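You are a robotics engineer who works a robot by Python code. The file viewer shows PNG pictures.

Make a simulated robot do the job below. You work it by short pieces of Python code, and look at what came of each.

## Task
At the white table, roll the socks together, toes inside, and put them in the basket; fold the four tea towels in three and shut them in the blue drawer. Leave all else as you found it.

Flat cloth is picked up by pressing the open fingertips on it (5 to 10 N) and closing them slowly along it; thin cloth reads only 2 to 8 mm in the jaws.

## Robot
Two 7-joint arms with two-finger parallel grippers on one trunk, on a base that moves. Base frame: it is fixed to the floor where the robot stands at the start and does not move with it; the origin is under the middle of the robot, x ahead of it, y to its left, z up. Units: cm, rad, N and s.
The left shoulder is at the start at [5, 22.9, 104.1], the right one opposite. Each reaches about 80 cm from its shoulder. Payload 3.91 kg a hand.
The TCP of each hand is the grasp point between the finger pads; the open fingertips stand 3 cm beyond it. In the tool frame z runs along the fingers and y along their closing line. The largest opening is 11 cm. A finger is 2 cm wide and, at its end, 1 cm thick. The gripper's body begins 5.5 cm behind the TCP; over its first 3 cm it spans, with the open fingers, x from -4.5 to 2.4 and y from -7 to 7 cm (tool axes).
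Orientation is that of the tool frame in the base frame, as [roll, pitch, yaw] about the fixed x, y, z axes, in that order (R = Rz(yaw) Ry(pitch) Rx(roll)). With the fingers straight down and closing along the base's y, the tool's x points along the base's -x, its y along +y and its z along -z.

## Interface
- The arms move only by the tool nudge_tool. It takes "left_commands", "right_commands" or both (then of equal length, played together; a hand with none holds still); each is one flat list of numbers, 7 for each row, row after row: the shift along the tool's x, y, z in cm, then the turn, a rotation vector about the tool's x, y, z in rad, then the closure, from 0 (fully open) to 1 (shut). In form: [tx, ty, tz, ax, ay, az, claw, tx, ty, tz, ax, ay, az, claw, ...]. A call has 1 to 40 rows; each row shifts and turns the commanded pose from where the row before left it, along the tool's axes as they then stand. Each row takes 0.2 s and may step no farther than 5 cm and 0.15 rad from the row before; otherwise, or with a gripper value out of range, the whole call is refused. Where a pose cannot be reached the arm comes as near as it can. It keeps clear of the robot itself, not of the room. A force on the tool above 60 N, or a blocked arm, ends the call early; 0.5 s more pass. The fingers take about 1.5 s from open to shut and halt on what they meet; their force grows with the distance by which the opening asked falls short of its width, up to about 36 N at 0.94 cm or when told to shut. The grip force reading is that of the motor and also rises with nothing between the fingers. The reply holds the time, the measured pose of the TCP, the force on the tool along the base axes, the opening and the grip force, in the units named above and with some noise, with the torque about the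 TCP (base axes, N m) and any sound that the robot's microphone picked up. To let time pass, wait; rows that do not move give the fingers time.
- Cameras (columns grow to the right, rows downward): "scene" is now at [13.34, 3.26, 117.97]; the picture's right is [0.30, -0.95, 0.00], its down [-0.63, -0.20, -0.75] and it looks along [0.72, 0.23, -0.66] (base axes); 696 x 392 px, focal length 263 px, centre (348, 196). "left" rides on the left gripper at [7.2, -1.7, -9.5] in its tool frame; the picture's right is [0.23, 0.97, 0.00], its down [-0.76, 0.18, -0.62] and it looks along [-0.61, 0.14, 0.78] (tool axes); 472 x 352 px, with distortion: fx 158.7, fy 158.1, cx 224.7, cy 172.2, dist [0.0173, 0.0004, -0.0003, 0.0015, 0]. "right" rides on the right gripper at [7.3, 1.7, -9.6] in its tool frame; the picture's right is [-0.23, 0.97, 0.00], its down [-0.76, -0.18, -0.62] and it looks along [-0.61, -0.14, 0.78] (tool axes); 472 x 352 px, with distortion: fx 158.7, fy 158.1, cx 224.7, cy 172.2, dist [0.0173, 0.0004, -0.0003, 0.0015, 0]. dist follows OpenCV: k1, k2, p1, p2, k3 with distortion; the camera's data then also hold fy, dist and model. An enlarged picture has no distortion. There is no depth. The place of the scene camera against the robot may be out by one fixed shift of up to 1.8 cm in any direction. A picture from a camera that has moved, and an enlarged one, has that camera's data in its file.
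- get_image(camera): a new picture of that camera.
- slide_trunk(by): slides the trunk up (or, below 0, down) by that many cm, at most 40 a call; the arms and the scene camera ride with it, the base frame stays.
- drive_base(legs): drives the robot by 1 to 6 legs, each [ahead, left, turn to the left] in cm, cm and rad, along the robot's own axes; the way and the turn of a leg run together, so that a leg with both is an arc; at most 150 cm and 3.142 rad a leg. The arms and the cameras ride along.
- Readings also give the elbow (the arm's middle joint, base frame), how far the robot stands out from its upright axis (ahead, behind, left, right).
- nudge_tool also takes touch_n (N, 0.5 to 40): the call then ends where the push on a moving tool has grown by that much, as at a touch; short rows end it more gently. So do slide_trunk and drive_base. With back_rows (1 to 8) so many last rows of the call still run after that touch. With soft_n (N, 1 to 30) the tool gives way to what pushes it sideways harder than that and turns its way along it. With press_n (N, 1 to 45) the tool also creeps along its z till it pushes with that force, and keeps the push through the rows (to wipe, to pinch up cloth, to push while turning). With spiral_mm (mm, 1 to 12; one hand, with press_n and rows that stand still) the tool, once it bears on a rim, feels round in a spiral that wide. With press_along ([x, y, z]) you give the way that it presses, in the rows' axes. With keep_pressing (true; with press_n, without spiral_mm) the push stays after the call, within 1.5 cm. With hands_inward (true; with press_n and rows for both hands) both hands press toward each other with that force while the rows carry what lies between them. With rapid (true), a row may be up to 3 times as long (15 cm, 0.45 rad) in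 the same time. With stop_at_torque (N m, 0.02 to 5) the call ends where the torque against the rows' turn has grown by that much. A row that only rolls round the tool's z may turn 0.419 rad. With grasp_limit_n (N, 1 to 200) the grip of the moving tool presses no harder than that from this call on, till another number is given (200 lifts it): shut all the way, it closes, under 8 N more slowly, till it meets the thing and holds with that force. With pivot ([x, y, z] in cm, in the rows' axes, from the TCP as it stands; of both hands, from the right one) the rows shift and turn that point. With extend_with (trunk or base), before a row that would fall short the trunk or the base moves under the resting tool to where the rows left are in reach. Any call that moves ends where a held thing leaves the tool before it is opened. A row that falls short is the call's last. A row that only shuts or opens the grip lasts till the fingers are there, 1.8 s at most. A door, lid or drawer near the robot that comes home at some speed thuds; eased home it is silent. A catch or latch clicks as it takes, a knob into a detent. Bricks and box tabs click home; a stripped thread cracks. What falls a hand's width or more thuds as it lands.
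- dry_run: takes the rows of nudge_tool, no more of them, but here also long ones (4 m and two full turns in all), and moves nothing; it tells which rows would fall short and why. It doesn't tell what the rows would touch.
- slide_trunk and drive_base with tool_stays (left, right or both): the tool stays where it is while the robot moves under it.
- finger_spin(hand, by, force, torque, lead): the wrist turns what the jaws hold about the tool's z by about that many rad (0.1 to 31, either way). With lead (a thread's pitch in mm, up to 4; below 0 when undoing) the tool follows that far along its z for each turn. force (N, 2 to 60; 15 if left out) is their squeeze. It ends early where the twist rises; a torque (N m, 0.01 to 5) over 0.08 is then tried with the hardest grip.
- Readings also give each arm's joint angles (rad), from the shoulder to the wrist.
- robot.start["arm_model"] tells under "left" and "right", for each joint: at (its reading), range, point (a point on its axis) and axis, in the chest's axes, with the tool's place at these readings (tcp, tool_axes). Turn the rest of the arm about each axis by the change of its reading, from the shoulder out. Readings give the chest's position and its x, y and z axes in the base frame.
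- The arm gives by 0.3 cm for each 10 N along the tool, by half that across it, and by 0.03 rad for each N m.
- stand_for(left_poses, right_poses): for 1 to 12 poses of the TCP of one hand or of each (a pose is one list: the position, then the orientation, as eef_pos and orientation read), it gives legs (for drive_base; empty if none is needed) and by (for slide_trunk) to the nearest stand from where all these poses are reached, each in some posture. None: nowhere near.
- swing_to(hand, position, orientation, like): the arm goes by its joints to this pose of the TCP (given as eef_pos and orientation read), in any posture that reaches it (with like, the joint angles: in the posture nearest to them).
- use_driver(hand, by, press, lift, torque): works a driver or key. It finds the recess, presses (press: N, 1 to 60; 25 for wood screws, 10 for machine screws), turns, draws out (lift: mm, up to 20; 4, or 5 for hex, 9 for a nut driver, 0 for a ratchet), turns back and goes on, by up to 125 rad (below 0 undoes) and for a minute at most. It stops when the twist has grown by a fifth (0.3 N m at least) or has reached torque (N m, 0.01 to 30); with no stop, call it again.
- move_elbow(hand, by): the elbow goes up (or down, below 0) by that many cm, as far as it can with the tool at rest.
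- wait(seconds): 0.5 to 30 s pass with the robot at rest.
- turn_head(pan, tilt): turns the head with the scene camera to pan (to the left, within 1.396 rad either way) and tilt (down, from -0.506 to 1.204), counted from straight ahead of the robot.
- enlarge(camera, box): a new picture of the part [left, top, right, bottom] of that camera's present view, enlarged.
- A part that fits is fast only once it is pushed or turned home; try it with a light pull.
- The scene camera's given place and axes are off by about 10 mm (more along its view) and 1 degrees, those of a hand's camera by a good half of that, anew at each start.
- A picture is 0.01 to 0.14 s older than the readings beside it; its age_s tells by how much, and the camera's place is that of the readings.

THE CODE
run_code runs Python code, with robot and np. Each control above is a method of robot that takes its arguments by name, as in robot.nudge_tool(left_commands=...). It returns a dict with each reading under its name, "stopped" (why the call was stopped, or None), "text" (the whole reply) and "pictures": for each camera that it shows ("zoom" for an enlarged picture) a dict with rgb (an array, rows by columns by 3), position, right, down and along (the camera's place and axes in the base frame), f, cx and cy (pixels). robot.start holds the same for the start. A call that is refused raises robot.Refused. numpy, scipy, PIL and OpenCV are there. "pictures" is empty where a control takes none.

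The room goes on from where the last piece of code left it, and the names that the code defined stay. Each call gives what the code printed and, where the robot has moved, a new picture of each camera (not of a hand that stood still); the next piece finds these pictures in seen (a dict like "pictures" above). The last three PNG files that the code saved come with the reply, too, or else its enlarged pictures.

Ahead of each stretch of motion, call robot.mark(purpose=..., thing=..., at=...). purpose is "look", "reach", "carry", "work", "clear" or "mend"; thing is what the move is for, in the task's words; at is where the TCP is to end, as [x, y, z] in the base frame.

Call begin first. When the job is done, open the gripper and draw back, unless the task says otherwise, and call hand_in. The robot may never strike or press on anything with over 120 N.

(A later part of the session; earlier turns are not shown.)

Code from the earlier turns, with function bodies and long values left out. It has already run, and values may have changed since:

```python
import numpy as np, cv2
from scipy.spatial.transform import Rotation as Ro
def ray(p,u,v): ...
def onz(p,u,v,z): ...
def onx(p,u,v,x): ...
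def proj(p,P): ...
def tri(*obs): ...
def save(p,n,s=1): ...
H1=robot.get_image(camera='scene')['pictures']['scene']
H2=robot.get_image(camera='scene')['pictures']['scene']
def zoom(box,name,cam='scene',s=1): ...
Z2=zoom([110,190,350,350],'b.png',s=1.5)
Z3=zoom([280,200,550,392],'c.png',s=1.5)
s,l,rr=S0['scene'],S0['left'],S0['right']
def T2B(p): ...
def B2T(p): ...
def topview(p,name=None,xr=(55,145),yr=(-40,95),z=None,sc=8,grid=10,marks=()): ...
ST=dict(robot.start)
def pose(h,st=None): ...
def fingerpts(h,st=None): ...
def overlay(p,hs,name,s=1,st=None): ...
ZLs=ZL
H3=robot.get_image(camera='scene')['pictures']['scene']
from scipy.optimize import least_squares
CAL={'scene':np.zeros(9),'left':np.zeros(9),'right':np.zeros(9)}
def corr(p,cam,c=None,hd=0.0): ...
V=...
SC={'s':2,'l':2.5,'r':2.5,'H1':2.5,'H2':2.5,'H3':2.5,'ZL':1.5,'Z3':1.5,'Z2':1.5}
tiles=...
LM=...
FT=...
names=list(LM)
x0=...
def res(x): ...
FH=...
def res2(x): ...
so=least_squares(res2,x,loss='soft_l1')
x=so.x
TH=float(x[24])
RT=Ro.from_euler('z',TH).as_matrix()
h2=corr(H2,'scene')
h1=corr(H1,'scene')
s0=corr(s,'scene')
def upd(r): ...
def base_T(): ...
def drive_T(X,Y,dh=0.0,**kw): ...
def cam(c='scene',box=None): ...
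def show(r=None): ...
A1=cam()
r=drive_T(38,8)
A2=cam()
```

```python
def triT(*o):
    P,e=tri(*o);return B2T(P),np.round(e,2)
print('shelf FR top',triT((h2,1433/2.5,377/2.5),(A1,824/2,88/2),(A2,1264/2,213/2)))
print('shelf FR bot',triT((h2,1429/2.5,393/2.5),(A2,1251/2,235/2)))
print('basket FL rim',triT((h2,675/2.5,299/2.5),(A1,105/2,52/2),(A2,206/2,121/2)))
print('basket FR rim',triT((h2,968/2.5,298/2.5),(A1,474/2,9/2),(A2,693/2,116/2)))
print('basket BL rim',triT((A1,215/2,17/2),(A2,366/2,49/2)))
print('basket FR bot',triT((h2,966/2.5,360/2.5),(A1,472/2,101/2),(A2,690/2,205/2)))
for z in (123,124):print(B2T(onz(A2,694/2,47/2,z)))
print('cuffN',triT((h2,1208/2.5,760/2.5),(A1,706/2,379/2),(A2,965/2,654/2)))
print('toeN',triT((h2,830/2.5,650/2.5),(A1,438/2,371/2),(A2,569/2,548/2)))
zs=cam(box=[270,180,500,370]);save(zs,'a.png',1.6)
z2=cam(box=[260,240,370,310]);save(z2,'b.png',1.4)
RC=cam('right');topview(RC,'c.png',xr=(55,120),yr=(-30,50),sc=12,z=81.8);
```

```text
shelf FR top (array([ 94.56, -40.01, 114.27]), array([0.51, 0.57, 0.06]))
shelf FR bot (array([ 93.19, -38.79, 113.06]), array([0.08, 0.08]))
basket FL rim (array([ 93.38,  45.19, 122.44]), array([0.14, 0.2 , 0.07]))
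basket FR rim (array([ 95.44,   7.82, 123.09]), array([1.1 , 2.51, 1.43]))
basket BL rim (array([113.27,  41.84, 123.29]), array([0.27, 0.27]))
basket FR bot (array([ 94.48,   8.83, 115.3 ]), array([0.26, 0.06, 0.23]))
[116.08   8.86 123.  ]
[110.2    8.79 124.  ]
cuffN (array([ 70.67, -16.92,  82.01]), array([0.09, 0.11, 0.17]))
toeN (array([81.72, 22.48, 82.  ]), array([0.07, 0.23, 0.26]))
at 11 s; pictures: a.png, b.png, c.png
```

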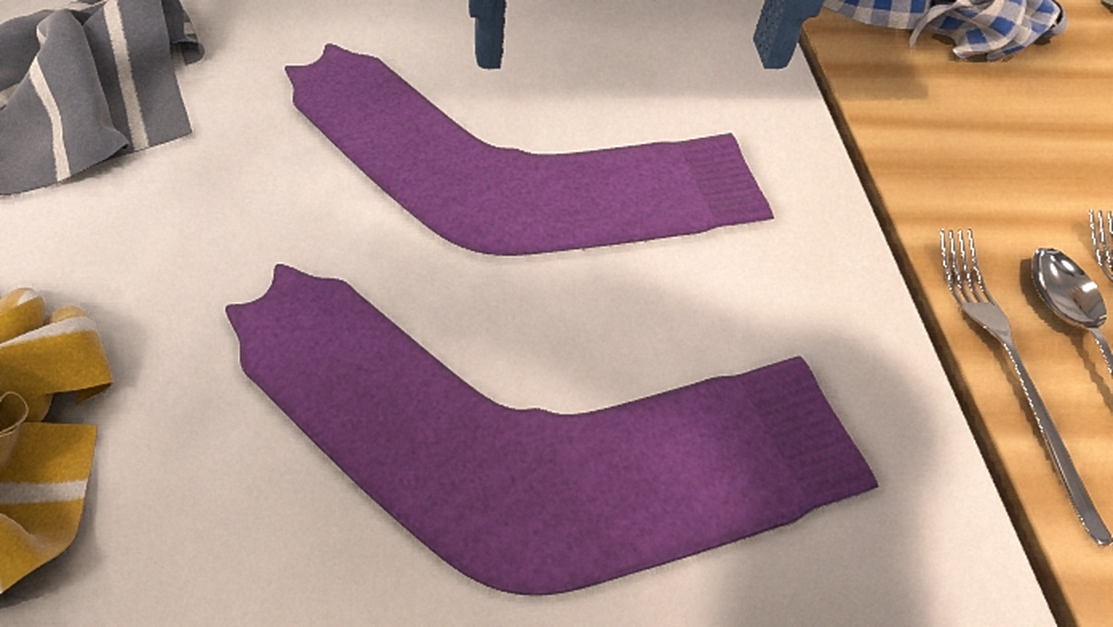

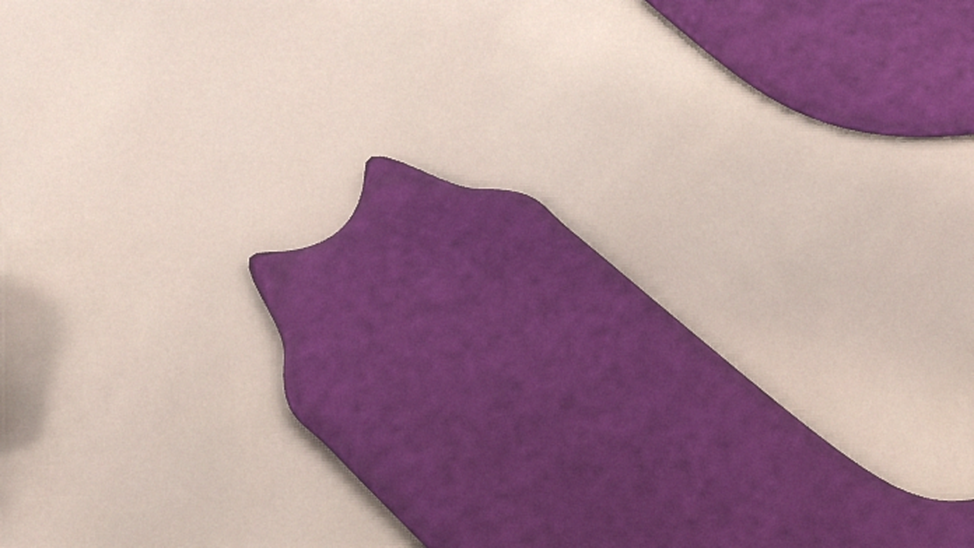

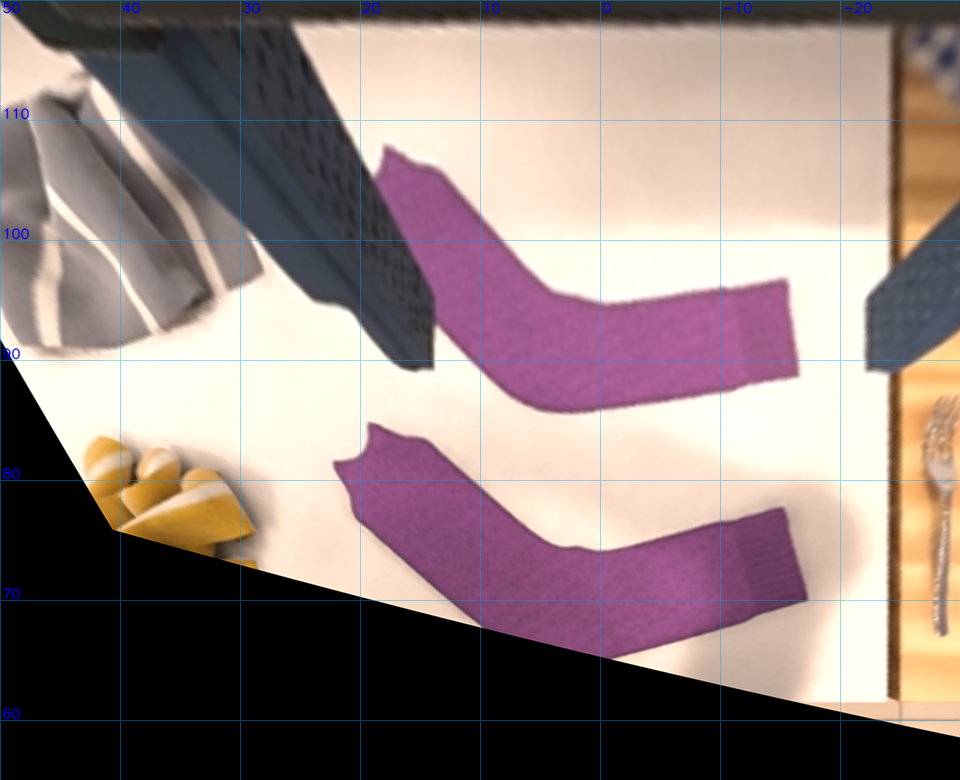

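```python
from scipy.interpolate import PchipInterpolator
from scipy.spatial.transform import Slerp
from scipy.spatial import cKDTree
R0=np.diag([-1.,1,-1]);D=np.deg2rad
def ori(yaw=0,pitch=0,roll=0,spin=0):
    # T frame; pitch>0: fingers point towards the yawed +X; roll>0: fingers point to the yawed +Y; spin about tool z
    return Ro.from_euler('z',D(yaw)).as_matrix()@Ro.from_euler('y',-D(pitch)).as_matrix()@Ro.from_euler('x',D(roll)).as_matrix()@R0@Ro.from_euler('z',D(spin)).as_matrix()
def poseT(h):
    p,R=pose(h);return B2T(p),RT.T@R
CL={'left':0.0,'right':0.0}
def cw(w): return float(np.clip(1-w/11,0,1))
def tip(P,R): return np.array(P,float)-3*R[:,2]      # TCP for a given fingertip centre
def plan(L=None,R=None,v=4.0,w=0.13,ease=True,minrows=1):
    W={h:x for h,x in(('left',L),('right',R)) if x is not None};K={}
    for h,x in W.items():
        p,Rm=poseT(h);k=[(p,Rm,CL[h])]
        for a in x:
            if a is None: a=k[-1]
            k.append((np.array(a[0],float) if a[0] is not None else k[-1][0],a[1] if len(a)>1 and a[1] is not None else k[-1][1],a[2] if len(a)>2 and a[2] is not None else k[-1][2]))
        K[h]=k
    n=max(len(k) for k in K.values())
    for k in K.values():
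        while len(k)<n:k.append(k[-1])
    dt=[max(0.3,*[max(np.linalg.norm(k[i+1][0]-k[i][0])/v,Ro.from_matrix(k[i][1].T@k[i+1][1]).magnitude()/w,abs(k[i+1][2]-k[i][2])/0.14) for k in K.values()]) for i in range(n-1)]
    t=np.r_[0,np.cumsum(dt)];N=max(minrows,int(np.ceil(t[-1]))+(1 if ease else 0))
    while True:
        sp=np.ones(N)
        if ease and N>=3: sp[0]=0.55;sp[-1]=0.45
        ts=np.r_[0,np.cumsum(sp)]/sp.sum()*t[-1];ts[-1]=t[-1];out={};ok=True;tr={}
        for h,k in K.items():
            P=PchipInterpolator(t,np.array([a[0] for a in k]))(ts);Q=Slerp(t,Ro.from_matrix([a[1] for a in k]))(ts).as_matrix();C=np.interp(ts,t,[a[2] for a in k])
            rows=np.array([np.r_[Q[i].T@(P[i+1]-P[i]),Ro.from_matrix(Q[i].T@Q[i+1]).as_rotvec(),np.clip(C[i+1],0,1)] for i in range(N)])
            ok&=np.linalg.norm(rows[:,:3],axis=1).max()<4.98 and np.linalg.norm(rows[:,3:6],axis=1).max()<0.149
            out[h]=rows;tr[h]=(P,Q)
        if ok:break
        N+=1
    plan.tr=tr
    return out
def send(rows,**kw):
    n=len(next(iter(rows.values())));r=None;k=int(np.ceil(n/40));st=int(np.ceil(n/k))
    for i in range(0,n,st):
        r=upd(robot.nudge_tool(**{h+'_commands':[float(z) for z in x[i:i+st].ravel()] for h,x in rows.items()},**kw))
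        for h,x in rows.items(): CL[h]=float(x[i:i+st][-1,6])
        extra=[ln for ln in r['text'].split('\n') if ln.split(':')[0] not in r]
        if extra: print('  >>',' | '.join(extra))
        if r['stopped']: print('STOPPED',r['stopped']);break
    return r
def go(L=None,R=None,v=4.0,w=0.13,ease=True,minrows=1,**kw): return send(plan(L,R,v,w,ease,minrows),**kw)
def dry(L=None,R=None):
    rows=plan(L,R,v=4.9,w=0.148,ease=False)
    if len(next(iter(rows.values())))>40:
        rows={}
        for h,(P,Q) in plan.tr.items():
            idx=np.unique(np.linspace(0,len(P)-1,41).round().astype(int));P=P[idx];Q=Q[idx]
            rows[h]=np.array([np.r_[Q[i].T@(P[i+1]-P[i]),Ro.from_matrix(Q[i].T@Q[i+1]).as_rotvec(),CL[h]] for i in range(len(P)-1)])
    r=robot.dry_run(**{h+'_commands':[float(z) for z in x.ravel()] for h,x in rows.items()});print(r['text']);return r
def mark(p,thing,at): robot.mark(purpose=p,thing=thing,at=[round(float(z),1) for z in T2B(at)])
def sockmask(p,xr=(55,120),yr=(-30,30),sc=10,z=81.9):
    im=topview(p,None,xr,yr,z,sc,0).astype(int);m=((im[...,0]-im[...,1]>25)&(im[...,2]-im[...,1]>18)).astype(np.uint8)
    m=cv2.morphologyEx(m,cv2.MORPH_OPEN,np.ones((3,3),np.uint8))
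    cs=sorted(cv2.findContours(m,cv2.RETR_EXTERNAL,cv2.CHAIN_APPROX_NONE)[0],key=cv2.contourArea)[::-1]
    return [np.stack([xr[1]-c[:,0,1]/sc,yr[1]-c[:,0,0]/sc],1) for c in cs if cv2.contourArea(c)>20*sc*sc]
cs=sorted(sockmask(zs),key=lambda c:c[:,0].mean());cN,cF=cs
def rig(x,c): return (c-cF.mean(0))@Ro.from_euler('z',x[2]).as_matrix()[:2,:2].T+x[:2]
tr_=cKDTree(cN);so=least_squares(lambda x:tr_.query(rig(x,cF))[0],np.r_[cN.mean(0),0.07]);XF=so.x;print(XF,np.rad2deg(XF[2]),so.fun.mean())
gL=np.array([102.6,16.3]);gR=np.array([92.8,-11.6]);print(rig(XF,gL),rig(XF,gR))
topview(zs,'a.png',xr=(58,115),yr=(-25,30),sc=14,z=81.9,grid=5,marks=[gL,gR,rig(XF,gL),rig(XF,gR)])
print(B2T(onz(A2,500/2,217/2,114.8)),B2T(onz(A2,1100/2,215/2,114.8)))
RL=ori(-25,22);RR=ori(8,22)
dry(L=[(tip([88,22,92],RL),RL),(tip([*gL,84],RL),RL)],R=[(tip([85,-10,92],RR),RR),(tip([*gR,84],RR),RR)]);
```

```text
[74.29  2.58  0.12] 6.868100295298885 0.052745608324323845
[79.95 16.92] [ 73.55 -11.95]
[ 93.34  25.08 114.8 ] [ 93.26 -25.09 114.8 ]
left hand would fall short: row 7, 8, 9, 10, 11 (row 7: joint 1, 2 at its end (1 is at the shoulder); short by 1.1 cm and 0.017 rad; another posture of the arm reaches the last pose; with extend_with the robot looks for a place from which the rows are in reach)
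at 11 s; pictures: scene, a.png
```

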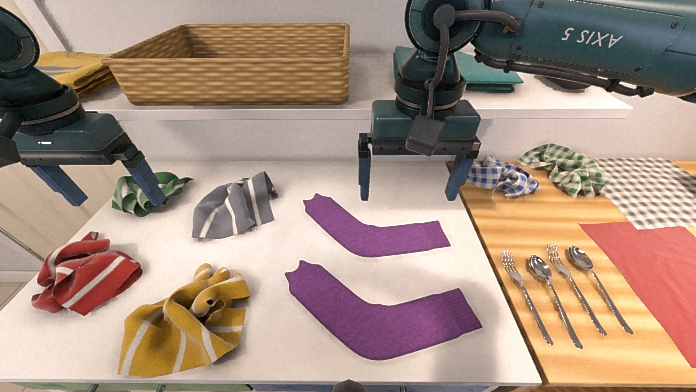

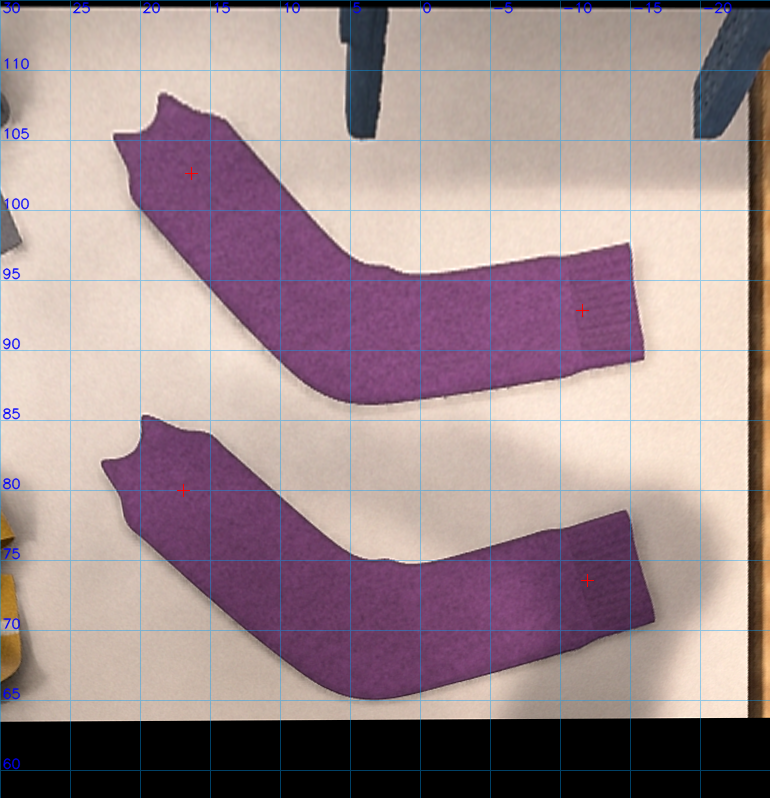

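```python
AM=robot.start['arm_model']
def chestT(ch=None):
    if ch is not None: return np.array(ch[:3],float),np.eye(3) if len(ch)<4 else Ro.from_euler('z',ch[3]).as_matrix()
    return B2T(ST['chest position']),RT.T@np.array(ST['chest axes']).T
def fk(h,q,ch=None):
    m=AM[h];R=np.eye(3);t=np.zeros(3);pts=[];axs=[]
    for i in range(7):
        a=np.array(m['axis'][i]);a=a/np.linalg.norm(a);p=np.array(m['point'][i]);pts.append(R@p+t);axs.append(R@a)
        Ri=Ro.from_rotvec(a*(q[i]-m['at'][i])).as_matrix();t=t+R@(p-Ri@p);R=R@Ri
    c,C=chestT(ch)
    return c+C@(R@np.array(m['tcp'])+t),C@R@np.array(m['tool_axes']).T,c+np.array(pts)@C.T,np.array(axs)@C.T
LO={h:np.array(AM[h]['range'])[:,0] for h in AM};HI={h:np.array(AM[h]['range'])[:,1] for h in AM}
def ik(h,P,R,q0,ch=None,elb=None,we=0.02,wq=0.05,fix=None):
    def f(q):
        p,Rm,pts,_=fk(h,q,ch);o=[p-P,30*Ro.from_matrix(Rm.T@R).as_rotvec(),wq*(q-q0)]
        if elb is not None:o.append(we*(pts[3]-elb))
        if fix:o.append([20*(q[i]-v) for i,v in fix.items()])
        return np.concatenate(o)
    so=least_squares(f,np.clip(q0,LO[h]+0.021,HI[h]-0.021),bounds=(LO[h]+0.02,HI[h]-0.02))
    return so.x,float(np.linalg.norm(so.fun[:6])),fk(h,so.x,ch)[2][3]
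Q=lambda h:np.array(ST[h+'_joint angles'])
for h in AM: print(fk(h,Q(h))[0],poseT(h)[0],np.abs(fk(h,Q(h))[1]-poseT(h)[1]).max())
for h in AM:
    for q in ([0,0,0,0,0,0,0],[0,0,0,1.57,0,0,0]):
        p,Rm,pts,ax=fk(h,q,[0,0,0]);print(h,q,p,pts[3],'x',Rm[:,0],'z',Rm[:,2])
for P,R in [(tip([88,22,92],RL),RL),(tip([*gL,82],RL),RL),(tip([80,17,82],RL),RL)]:
    for el in ([55,60,115],[55,55,100]):
        print(ik('left',P,R,np.array([1,0.6,-1,1.2,1,-1,0]),elb=np.array(el)))
```

```text
[ 79.01  42.8  109.84] [ 78.96  42.82 109.83] 0.0007355831271625736
[ 77.99  -0.53 111.46] [ 77.97  -0.51 111.42] 0.0014774484626517554
left [0, 0, 0, 0, 0, 0, 0] [  4.99  22.91 -80.  ] [  7.   22.9 -31. ] x [-1. -0.  0.] z [-0.  0. -1.]
left [0, 0, 0, 1.57, 0, 0, 0] [ 55.99  22.9  -33.05] [  7.   22.9 -31. ] x [-0. -0. -1.] z [ 1.  0. -0.]
right [0, 0, 0, 0, 0, 0, 0] [  5.  -22.9 -80. ] [  7.  -22.9 -31. ] x [-1. -0. -0.] z [ 0.  0. -1.]
right [0, 0, 0, 1.57, 0, 0, 0] [ 56.   -22.9  -33.04] [  7.  -22.9 -31. ] x [-0.  0. -1.] z [ 1.  0. -0.]
(array([ 1.32,  0.78, -1.48,  1.87,  1.14, -1.24,  0.69]), 0.006202071518173414, array([ 64.78,  51.07, 113.51]))
(array([ 0.85,  0.62, -0.87,  1.87,  0.88, -1.58,  0.48]), 0.005205977680940869, array([ 62.47,  47.59, 102.94]))
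(array([ 1.26,  0.24, -1.55,  0.89,  1.26, -0.96,  0.28]), 0.017263998137947486, array([ 71.08,  36.29, 109.75]))
(array([ 1.06,  0.19, -1.09,  0.89,  0.9 , -1.14,  0.17]), 0.016025309894771345, array([ 69.32,  35.03, 104.98]))
(array([ 1.15,  0.69, -1.66,  2.  ,  0.79, -1.18,  1.03]), 0.007649866027868938, array([ 64.88,  48.9 , 108.58]))
(array([ 0.71,  0.63, -1.16,  2.  ,  0.64, -1.41,  0.75]), 0.004270623693017278, array([59.68, 47.55, 99.88]))
at 11 s; pictures: none, as the robot has not moved
```

```python
def qpath(h,q1,n=11,q0=None):
    q0=Q(h) if q0 is None else q0
    for a in np.linspace(0,1,n):
        p,Rm,pts,_=fk(h,q0+(q1-q0)*a);print(round(a,2),'tcp',p,'z',Rm[:,2],'wr',pts[5],'el',pts[3])
P1=tip([80,26,97],RL)
for el in ([55,60,115],[55,55,105],[50,55,100]):
    q1,e,el_=ik('left',P1,RL,np.array([1,0.6,-1,1.2,1,-1,0]),elb=np.array(el));print(q1,e);qpath('left',q1,7)
```

```text
[ 1.31  1.03 -1.33  2.22  1.21 -1.38  0.75] 0.002981538994548733
0.0 tcp [ 79.01  42.8  109.84] z [ 0.01  0.   -1.  ] wr [ 78.82  42.78 128.84] el [ 52.53  57.08 131.67]
0.17 tcp [ 76.2   49.4  108.23] z [ 0.07  0.02 -1.  ] wr [ 74.86  49.04 127.18] el [ 46.83  59.74 129.05]
0.33 tcp [ 74.32  51.1  104.51] z [ 0.11 -0.03 -0.99] wr [ 72.21  51.61 123.38] el [ 43.77  61.31 124.18]
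0.5 tcp [ 74.6   48.08 100.59] z [ 0.15 -0.1  -0.98] wr [ 71.75  49.97 119.28] el [ 44.08  61.71 118.73]
0.67 tcp [76.44 41.62 98.37] z [ 0.19 -0.16 -0.97] wr [ 72.75  44.69 116.75] el [ 47.55  60.94 114.52]
0.83 tcp [78.26 33.7  98.38] z [ 0.25 -0.19 -0.95] wr [ 73.47  37.22 116.43] el [ 53.12  59.08 113.01]
1.0 tcp [78.98 26.48 99.78] z [ 0.34 -0.16 -0.93] wr [ 72.52  29.48 117.4 ] el [ 59.13  56.28 114.92]
[ 0.82  0.86 -0.76  2.22  1.06 -1.68  0.61] 0.002102540477975749
0.0 tcp [ 79.01  42.8  109.84] z [ 0.01  0.   -1.  ] wr [ 78.82  42.78 128.84] el [ 52.53  57.08 131.67]
0.17 tcp [ 76.01  49.16 107.87] z [ 0.04  0.03 -1.  ] wr [ 75.15  48.67 126.84] el [ 47.32  59.97 128.05]
0.33 tcp [ 73.81  51.16 104.09] z [ 0.06  0.   -1.  ] wr [ 72.57  51.14 123.05] el [ 44.36  61.5  122.51]
0.5 tcp [ 73.57  48.93 100.07] z [ 0.09 -0.05 -0.99] wr [ 71.82  49.87 118.96] el [ 44.26  61.57 116.24]
0.67 tcp [75.16 43.28 97.5 ] z [ 0.14 -0.1  -0.99] wr [ 72.49  45.16 116.22] el [ 47.06  60.18 110.61]
0.83 tcp [77.44 35.37 97.41] z [ 0.22 -0.13 -0.97] wr [ 73.25  37.92 115.77] el [ 52.16  57.39 106.83]
1.0 tcp [78.98 26.48 99.78] z [ 0.34 -0.16 -0.93] wr [ 72.52  29.48 117.4 ] el [ 58.51  53.39 105.73]
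[ 0.7   0.76 -0.6   2.22  0.99 -1.8   0.54] 0.005016990651804712
0.0 tcp [ 79.01  42.8  109.84] z [ 0.01  0.   -1.  ] wr [ 78.82  42.78 128.84] el [ 52.53  57.08 131.67]
0.17 tcp [ 75.85  49.28 107.69] z [ 0.04  0.03 -1.  ] wr [ 75.13  48.78 126.67] el [ 47.31  60.13 127.52]
0.33 tcp [ 73.5   51.38 103.74] z [ 0.05  0.   -1.  ] wr [ 72.52  51.28 122.71] el [ 44.31  61.61 121.46]
0.5 tcp [73.14 49.24 99.57] z [ 0.07 -0.04 -1.  ] wr [ 71.72  50.02 118.5 ] el [ 44.15  61.4  114.67]
0.67 tcp [74.72 43.63 96.91] z [ 0.12 -0.09 -0.99] wr [ 72.37  45.3  115.69] el [ 46.87  59.51 108.47]
0.83 tcp [77.17 35.65 96.92] z [ 0.21 -0.13 -0.97] wr [ 73.18  38.03 115.34] el [ 51.91  56.05 104.08]
1.0 tcp [78.98 26.48 99.78] z [ 0.34 -0.16 -0.93] wr [ 72.52  29.48 117.39] el [ 58.23  51.24 102.35]
at 11 s; pictures: none, as the robot has not moved
```

```python
def swing(h,P,R,like):
    r=upd(robot.swing_to(hand=h,position=[float(z) for z in T2B(P)],orientation=[float(z) for z in Ro.from_matrix(RT@R).as_euler('xyz')],like=[float(z) for z in like]))
    extra=[ln for ln in r['text'].split('\n') if ln.split(':')[0] not in r]
    if extra: print('  >>',' | '.join(extra))
    if r['stopped']: print('STOPPED',r['stopped'])
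    return r
mark('reach','far sock',tip([*gL,83.5],RL))
q1,e,el_=ik('left',P1,RL,np.array([1,0.6,-1,1.2,1,-1,0]),elb=np.array([55,57,110]))
r=swing('left',P1,RL,q1);show(r)
gL=np.array([102.3,16.0]);gR=np.array([92.5,-11.6])
L_=[(tip([91,20,86.5],RL),RL,cw(6.5)),(tip([*gL,83.6],RL),RL,cw(4.2))];R_=[(tip([85,-8,93],RR),ori(6,16),cw(6.5)),(tip([*gR,83.6],RR),RR,cw(4.2))]
d=dry(L=L_,R=R_)
```

```text
left T [79.05 26.51 99.75] z [ 0.34 -0.16 -0.93] x [-0.84  0.4  -0.37] w 10.99 g 0.0 F [ 0.02  0.1  -1.1 ] 
   q [ 1.01  0.96 -1.    2.22  1.13 -1.54  0.68] elb [ 58.89  55.13 109.91]
right T [ 78.08  -0.47 111.4 ] z [ 0.  0. -1.] x [-1.  0. -0.] w 10.99 g 0.0 F [ 0.1  -0.02  0.  ] 
   q [ 1.85  0.53 -1.54  1.83 -1.3   1.67 -1.82] elb [ 68.84 -28.82 126.81]
t 14.3 base (array([36.78,  8.05]), -0.001630448762846154) chest 119.12
every row is in reach
at 14 s; pictures: scene, left
```

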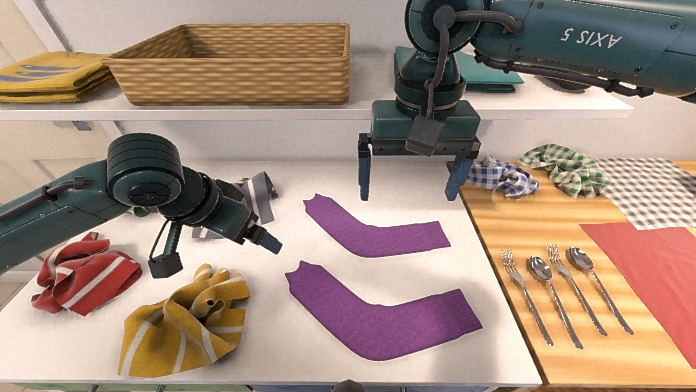

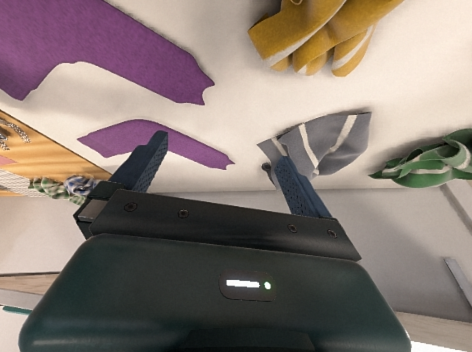

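```python
r=go(L=L_,R=R_);show(r)
z=cam(box=[230,130,520,300]);overlay(z,['left','right'],'a.png',1.6)
cl=cam('left');overlay(cl,['left'],'b.png',2)
cr=cam('right');overlay(cr,['right'],'c.png',2)
```

```text
left T [101.29  16.46  86.51] z [ 0.34 -0.16 -0.93] x [-0.84  0.39 -0.37] w 4.22 g 0.0 F [-0.05  0.22 -1.1 ] 
   q [ 1.11  0.22 -1.15  0.95  0.95 -1.17  0.22] elb [ 69.84  35.96 106.09]
right T [ 91.37 -11.78  86.39] z [ 0.37  0.05 -0.93] x [-0.92 -0.13 -0.38] w 4.22 g 0.0 F [-0.17  0.14 -0.1 ] 
   q [ 1.4   0.73 -1.82  1.63 -2.06  0.97 -2.19] elb [ 66.13 -34.27 114.5 ]
t 16.5 base (array([36.77,  8.05]), -0.001630448762846154) chest 119.11
at 16 s; pictures: scene, right, left, a.png, b.png, c.png
```

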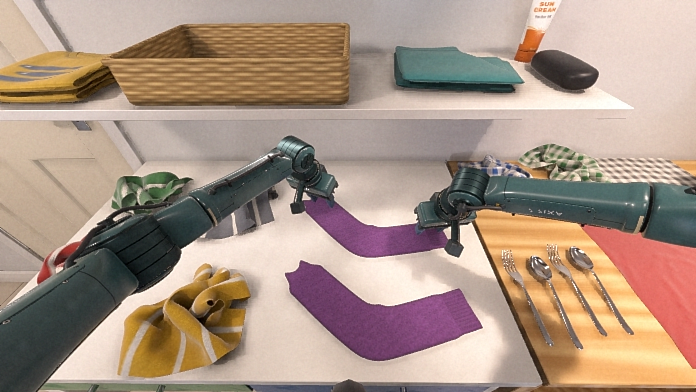

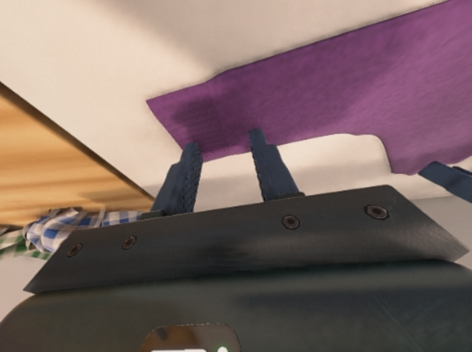

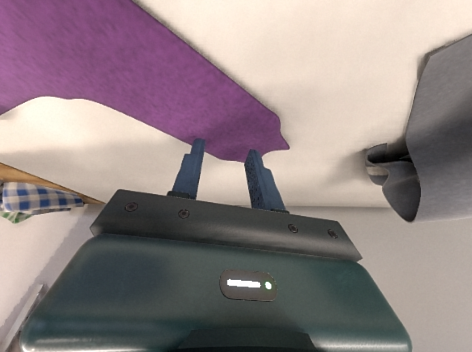

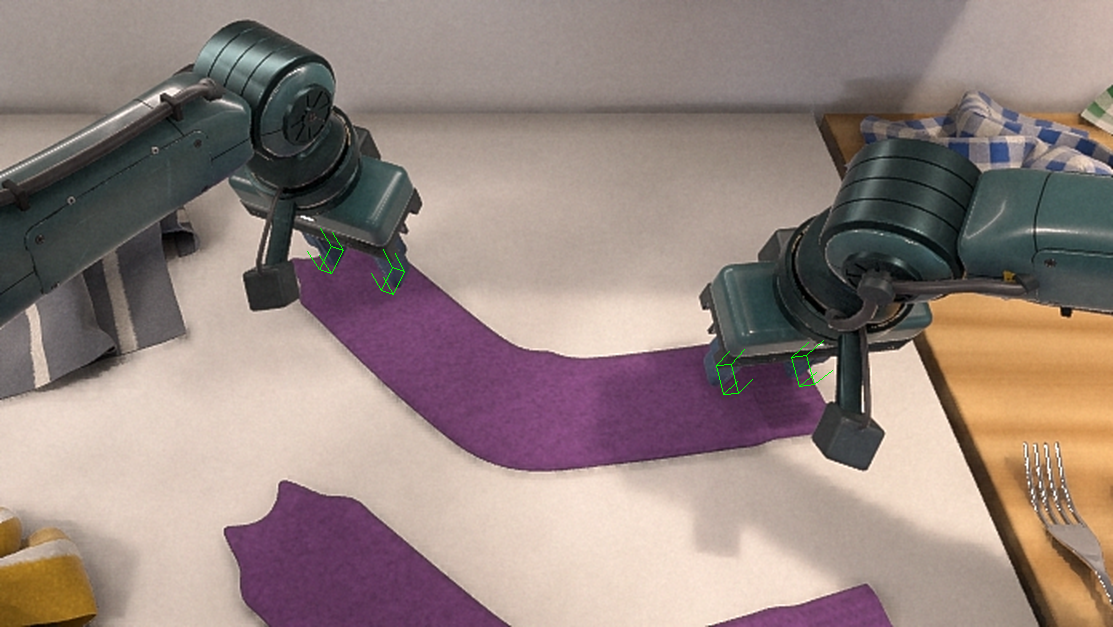

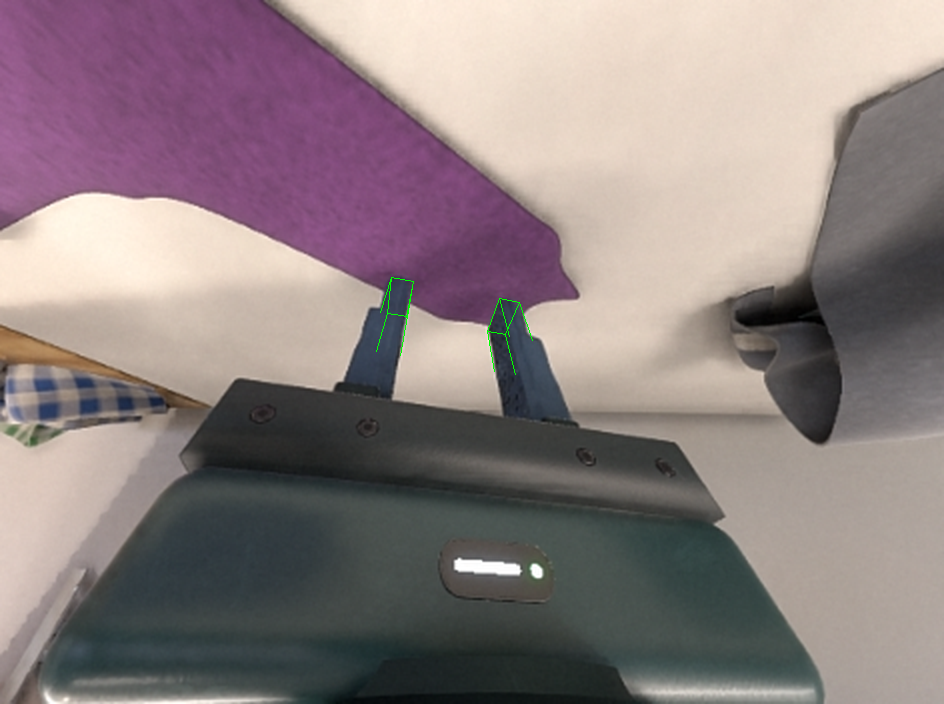

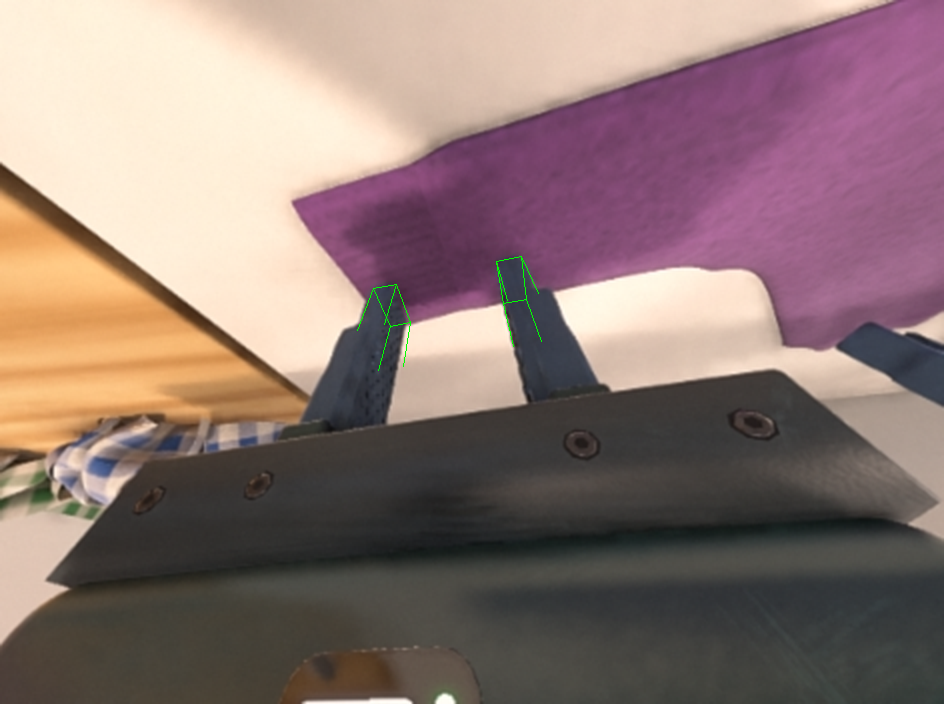

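```python
def tips(h):
    p,R=poseT(h);return p+3*R[:,2]
def pinch(hs,n=7.0,nd=7,nc=7,to=1.0,**kw):
    R=poseT(hs[0])[1];pa=[float(z) for z in R.T@np.array([0,0,-1.])]
    if nd:
        r=send({h:np.array([[0,0,0,0,0,0,CL[h]]]*nd,float) for h in hs},press_n=n,press_along=pa,**kw)
        for h in hs: print('down',h,tips(h),B2T(ST[h+'_ft_force']))
        if r['stopped']:return r
    if nc:
        r=send({h:np.array([[0,0,0,0,0,0,c] for c in list(np.linspace(CL[h],to,nc+1)[1:])+[to]],float) for h in hs},press_n=n,press_along=pa,**kw)
        for h in hs: print('shut',h,tips(h),B2T(ST[h+'_ft_force']),ST[h+'_width'],ST[h+'_grasp_force'])
    return r
mark('reach','far sock',tip([*gL,82],RL))
r=pinch(['left','right']);show(r)
z=cam(box=[230,130,520,300]);save(z,'a.png',1.6)
save(cam('left'),'b.png',2);save(cam('right'),'c.png',2)
```

```text
down left [102.29  16.03  82.27] [-1.55  1.29  8.3 ]
down right [ 92.55 -11.63  82.5 ] [-0.57 -1.1   6.6 ]
shut left [102.31  15.9   82.28] [ 1.1  -0.57  5.  ] 0.31 36.7
shut right [ 92.58 -11.52  82.48] [-0.25  0.68  7.8 ] 0.31 32.3
left T [101.27  16.39  85.05] z [ 0.35 -0.16 -0.92] x [-0.84  0.39 -0.38] w 0.31 g 36.7 F [ 1.1  -0.57  5.  ] 
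   q [ 1.08  0.21 -1.15  0.92  0.93 -1.13  0.21] elb [ 69.51  35.51 105.4 ]
right T [ 91.44 -11.68  85.25] z [ 0.38  0.05 -0.92] x [-0.91 -0.13 -0.38] w 0.31 g 32.3 F [-0.25  0.68  7.8 ] 
   q [ 1.38  0.72 -1.82  1.6  -2.08  0.95 -2.18] elb [ 66.2  -33.96 113.9 ]
t 26.2 base (array([36.78,  8.05]), -0.001630448762846154) chest 119.1
at 26 s; pictures: scene, right, left, a.png, b.png, c.png
```

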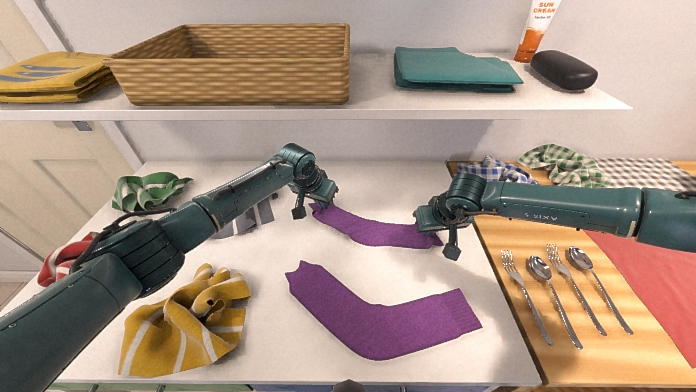

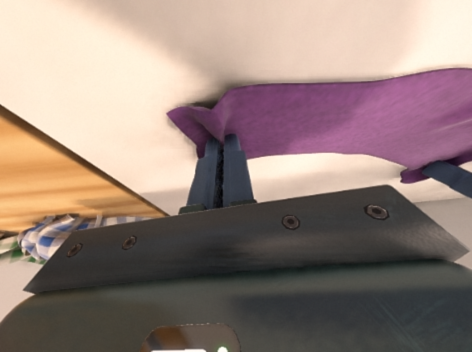

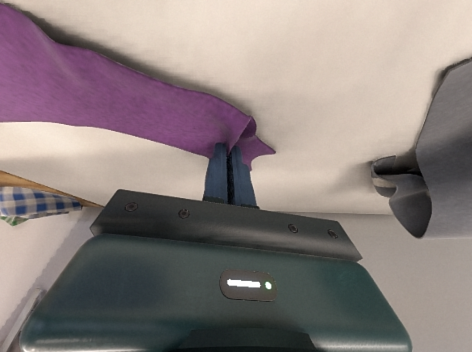

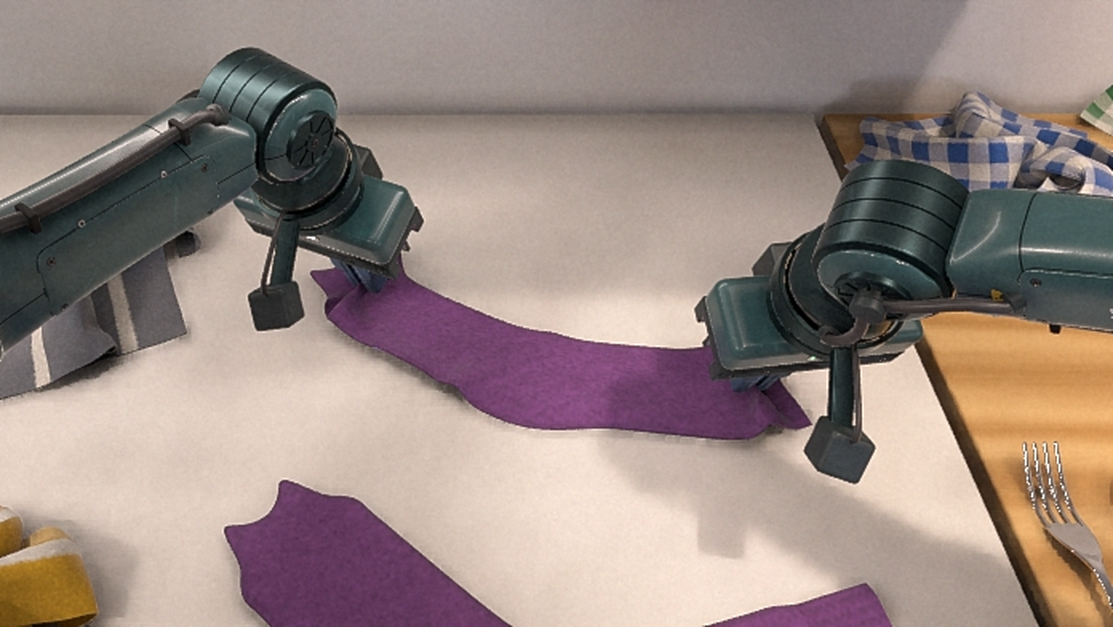

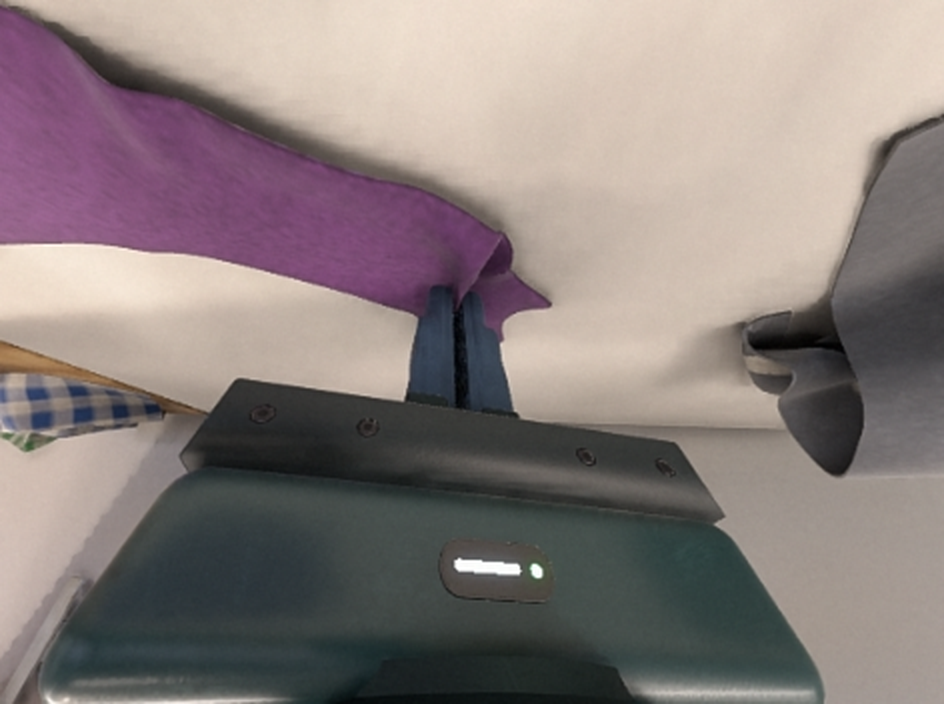

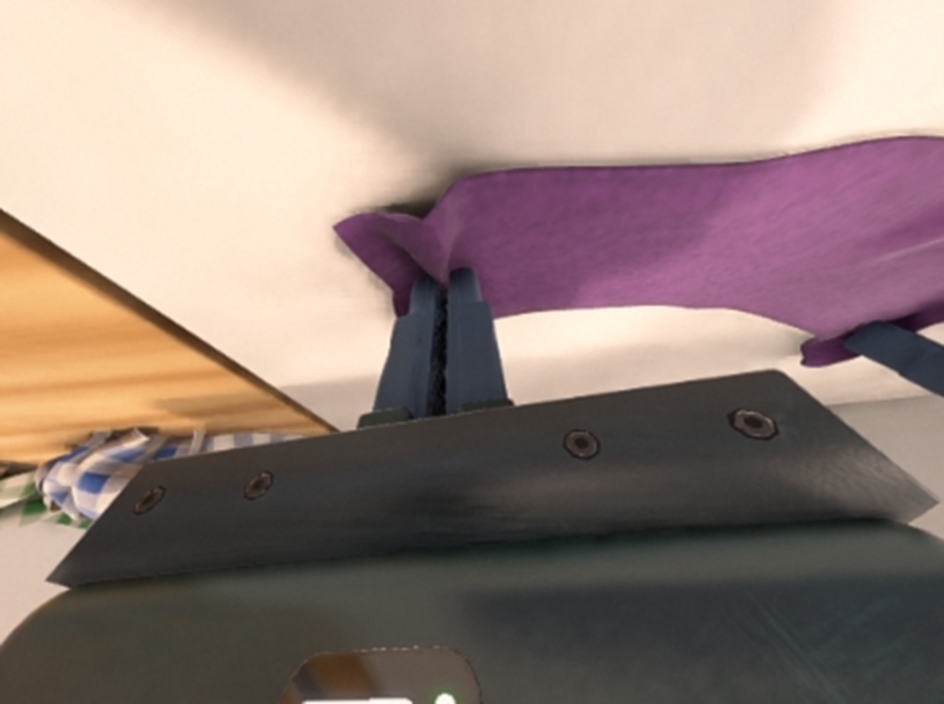

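```python
ZT=81.8
RL2=ori(-20,22);RR2=ori(15,22)
L_=[(tip([97,15,85.6],ori(-25,28)),ori(-25,28)),(tip([88,15,90],ori(-22,26)),ori(-22,26)),(tip([76,15.3,90.5],RL2),RL2)]
R_=[(tip([88.5,-10.4,85.3],RR),RR),(tip([80,-10,89],RR2),RR2),(tip([70.3,-9.9,89],RR2),RR2)]
d=dry(L=L_,R=R_)
if 'every row' in d['text']:
    mark('carry','far sock',L_[-1][0]);r=go(L=L_,R=R_,v=3);show(r)
    z=cam(box=[230,200,520,392]);save(z,'a.png',1.6)
    save(cam('left'),'b.png',2);save(cam('right'),'c.png',2)
```

```text
every row is in reach
left T [74.95 15.69 92.91] z [ 0.35 -0.13 -0.93] x [-0.87  0.32 -0.37] w 0.31 g 35.7 F [ 0.19 -0.05 -1.2 ] 
   q [ 0.89  0.6  -1.19  2.23  0.76 -1.68  1.03] elb [ 63.31  46.72 102.7 ]
right T [ 69.24 -10.27  91.61] z [ 0.36  0.09 -0.93] x [-0.9  -0.24 -0.37] w 0.31 g 32.7 F [-0.05  0.22  0.  ] 
   q [ 1.42  1.06 -1.89  2.51 -2.36  1.27 -1.8 ] elb [ 58.68 -41.13 115.89]
t 28.7 base (array([36.78,  8.05]), -0.001630448762846154) chest 119.0
at 29 s; pictures: scene, right, left, a.png, b.png, c.png
```

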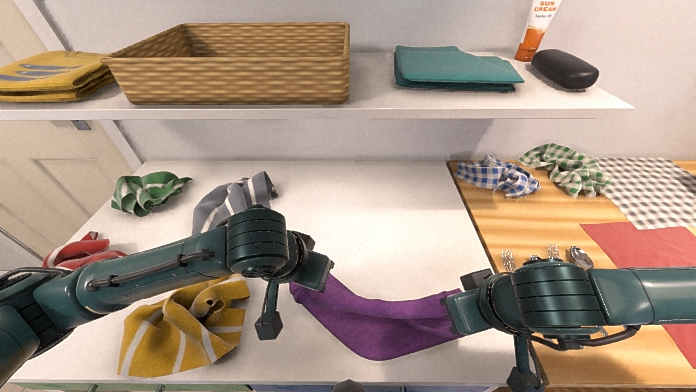

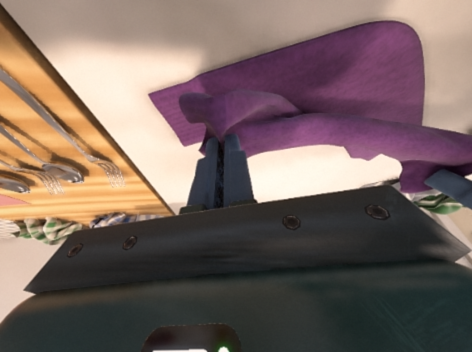

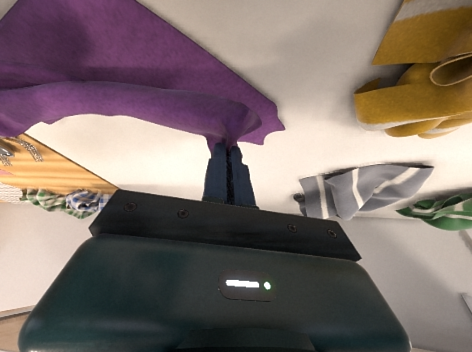

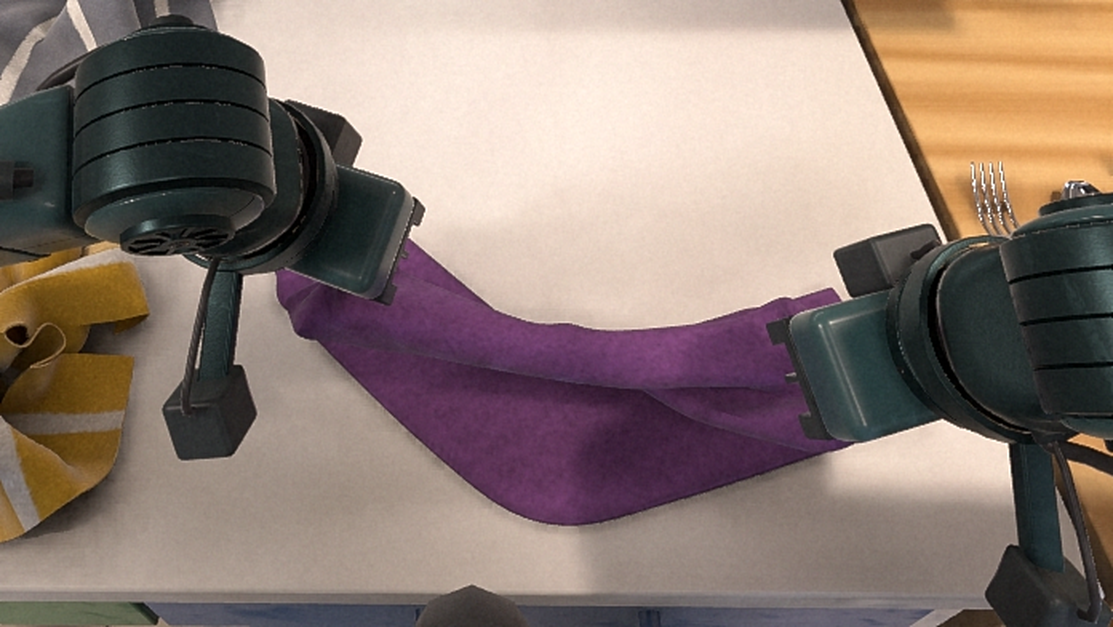

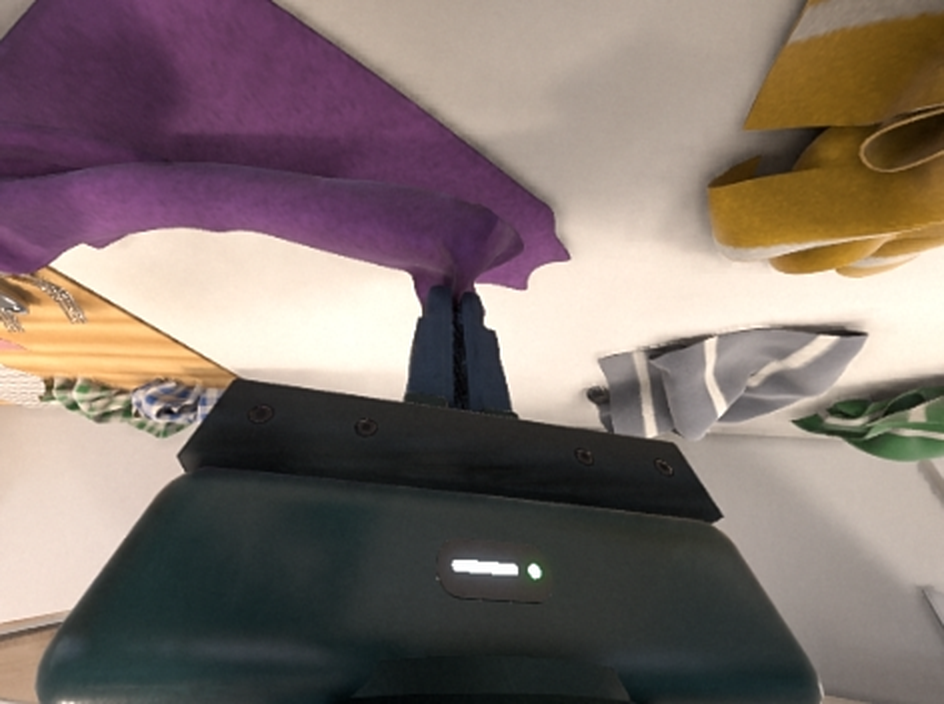

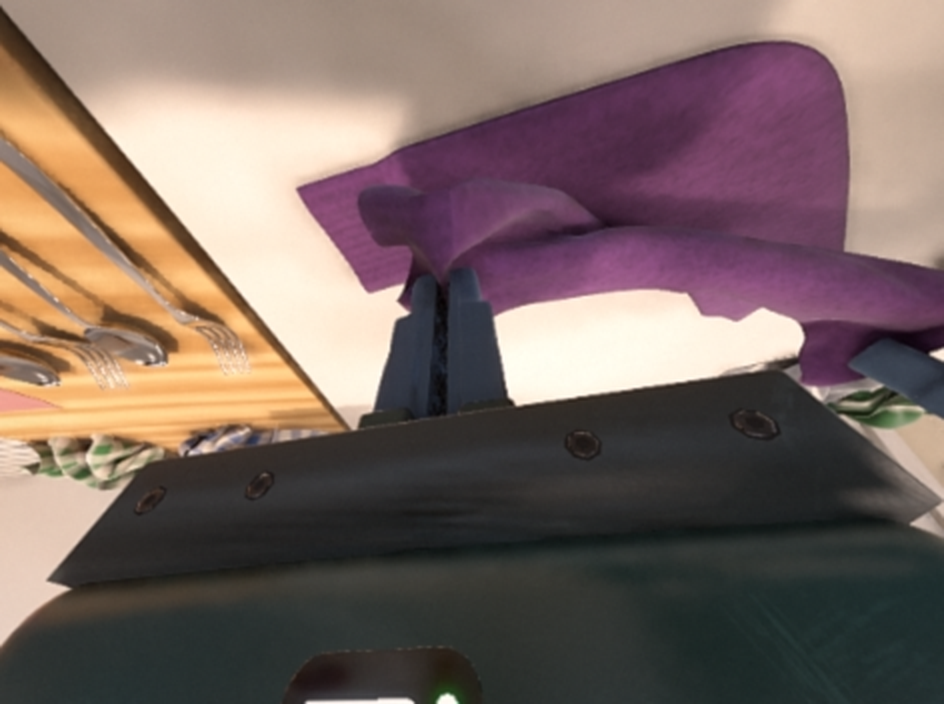

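```python
a1=ori(-20,10);a2=ori(15,0)
L_=[(tip([72,15.0,95],ori(-20,15)),ori(-20,15)),(tip([67.0,14.2,94.3],a1),a1)]
R_=[(tip([66.5,-10.3,95],ori(15,8)),ori(15,8)),(tip([63.2,-11,94],a2),a2)]
d=dry(L=L_,R=R_)
if 'every row' in d['text']:
    mark('carry','far sock',tip([78.8,14.9,82.8],RL2));r=go(L=L_,R=R_,v=2.2);show(r)
    z=cam(box=[200,212,520,392]);save(z,'a.png',1.6)
    save(cam('left'),'b.png',2);save(cam('right'),'c.png',2)
```

```text
right hand would fall short: row 1, 2 (row 1: joint 4 at its end (1 is at the shoulder); short by 3.2 cm and 0.07 rad; the last pose is in reach with the trunk moved by 5.0 cm; with extend_with the robot looks for a place from which the rows are in reach)
at 29 s; pictures: scene
```

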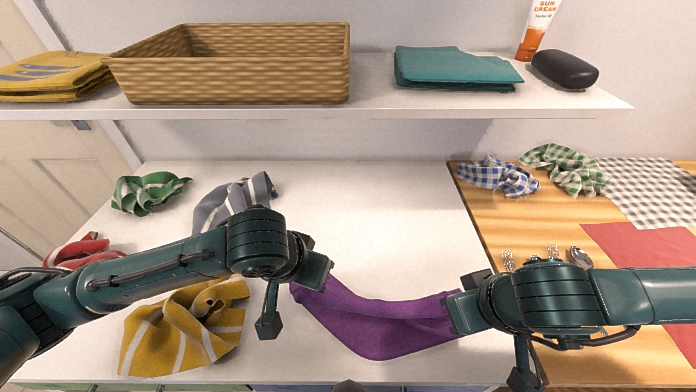

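```python
mark('carry','far sock',tip([78.8,14.9,82.8],RL2))
upd(robot.slide_trunk(by=5))
a2=ori(15,-8)
L_=[(tip([67.0,14.2,94.3],a1),a1)]
R_=[(tip([63.2,-11,94],a2),a2)]
d=dry(L=L_,R=R_)
if 'every row' in d['text']:
    r=go(L=L_,R=R_,v=2.0,w=0.1);show(r)
    z=cam(box=[200,212,520,392]);save(z,'a.png',1.6)
    save(cam('left'),'b.png',2);save(cam('right'),'c.png',2)
```

```text
every row is in reach
left T [66.45 14.4  97.29] z [ 0.16 -0.06 -0.99] x [-0.92  0.34 -0.17] w 0.31 g 36.2 F [ 0.13 -0.34 -0.5 ] 
   q [ 1.01  0.53 -1.39  2.34  0.96 -1.77  1.32] elb [ 65.72  44.81 109.7 ]
right T [ 63.61 -10.94  97.09] z [-0.14 -0.04 -0.99] x [-0.96 -0.25  0.14] w 0.31 g 32.4 F [ 0.27 -0.17 -0.1 ] 
   q [ 1.5   0.95 -1.85  2.4  -1.71  1.43 -1.95] elb [ 61.6  -39.13 122.2 ]
t 32.2 base (array([36.78,  8.05]), -0.001630448762846154) chest 124.18
at 32 s; pictures: scene, right, left, a.png, b.png, c.png
```

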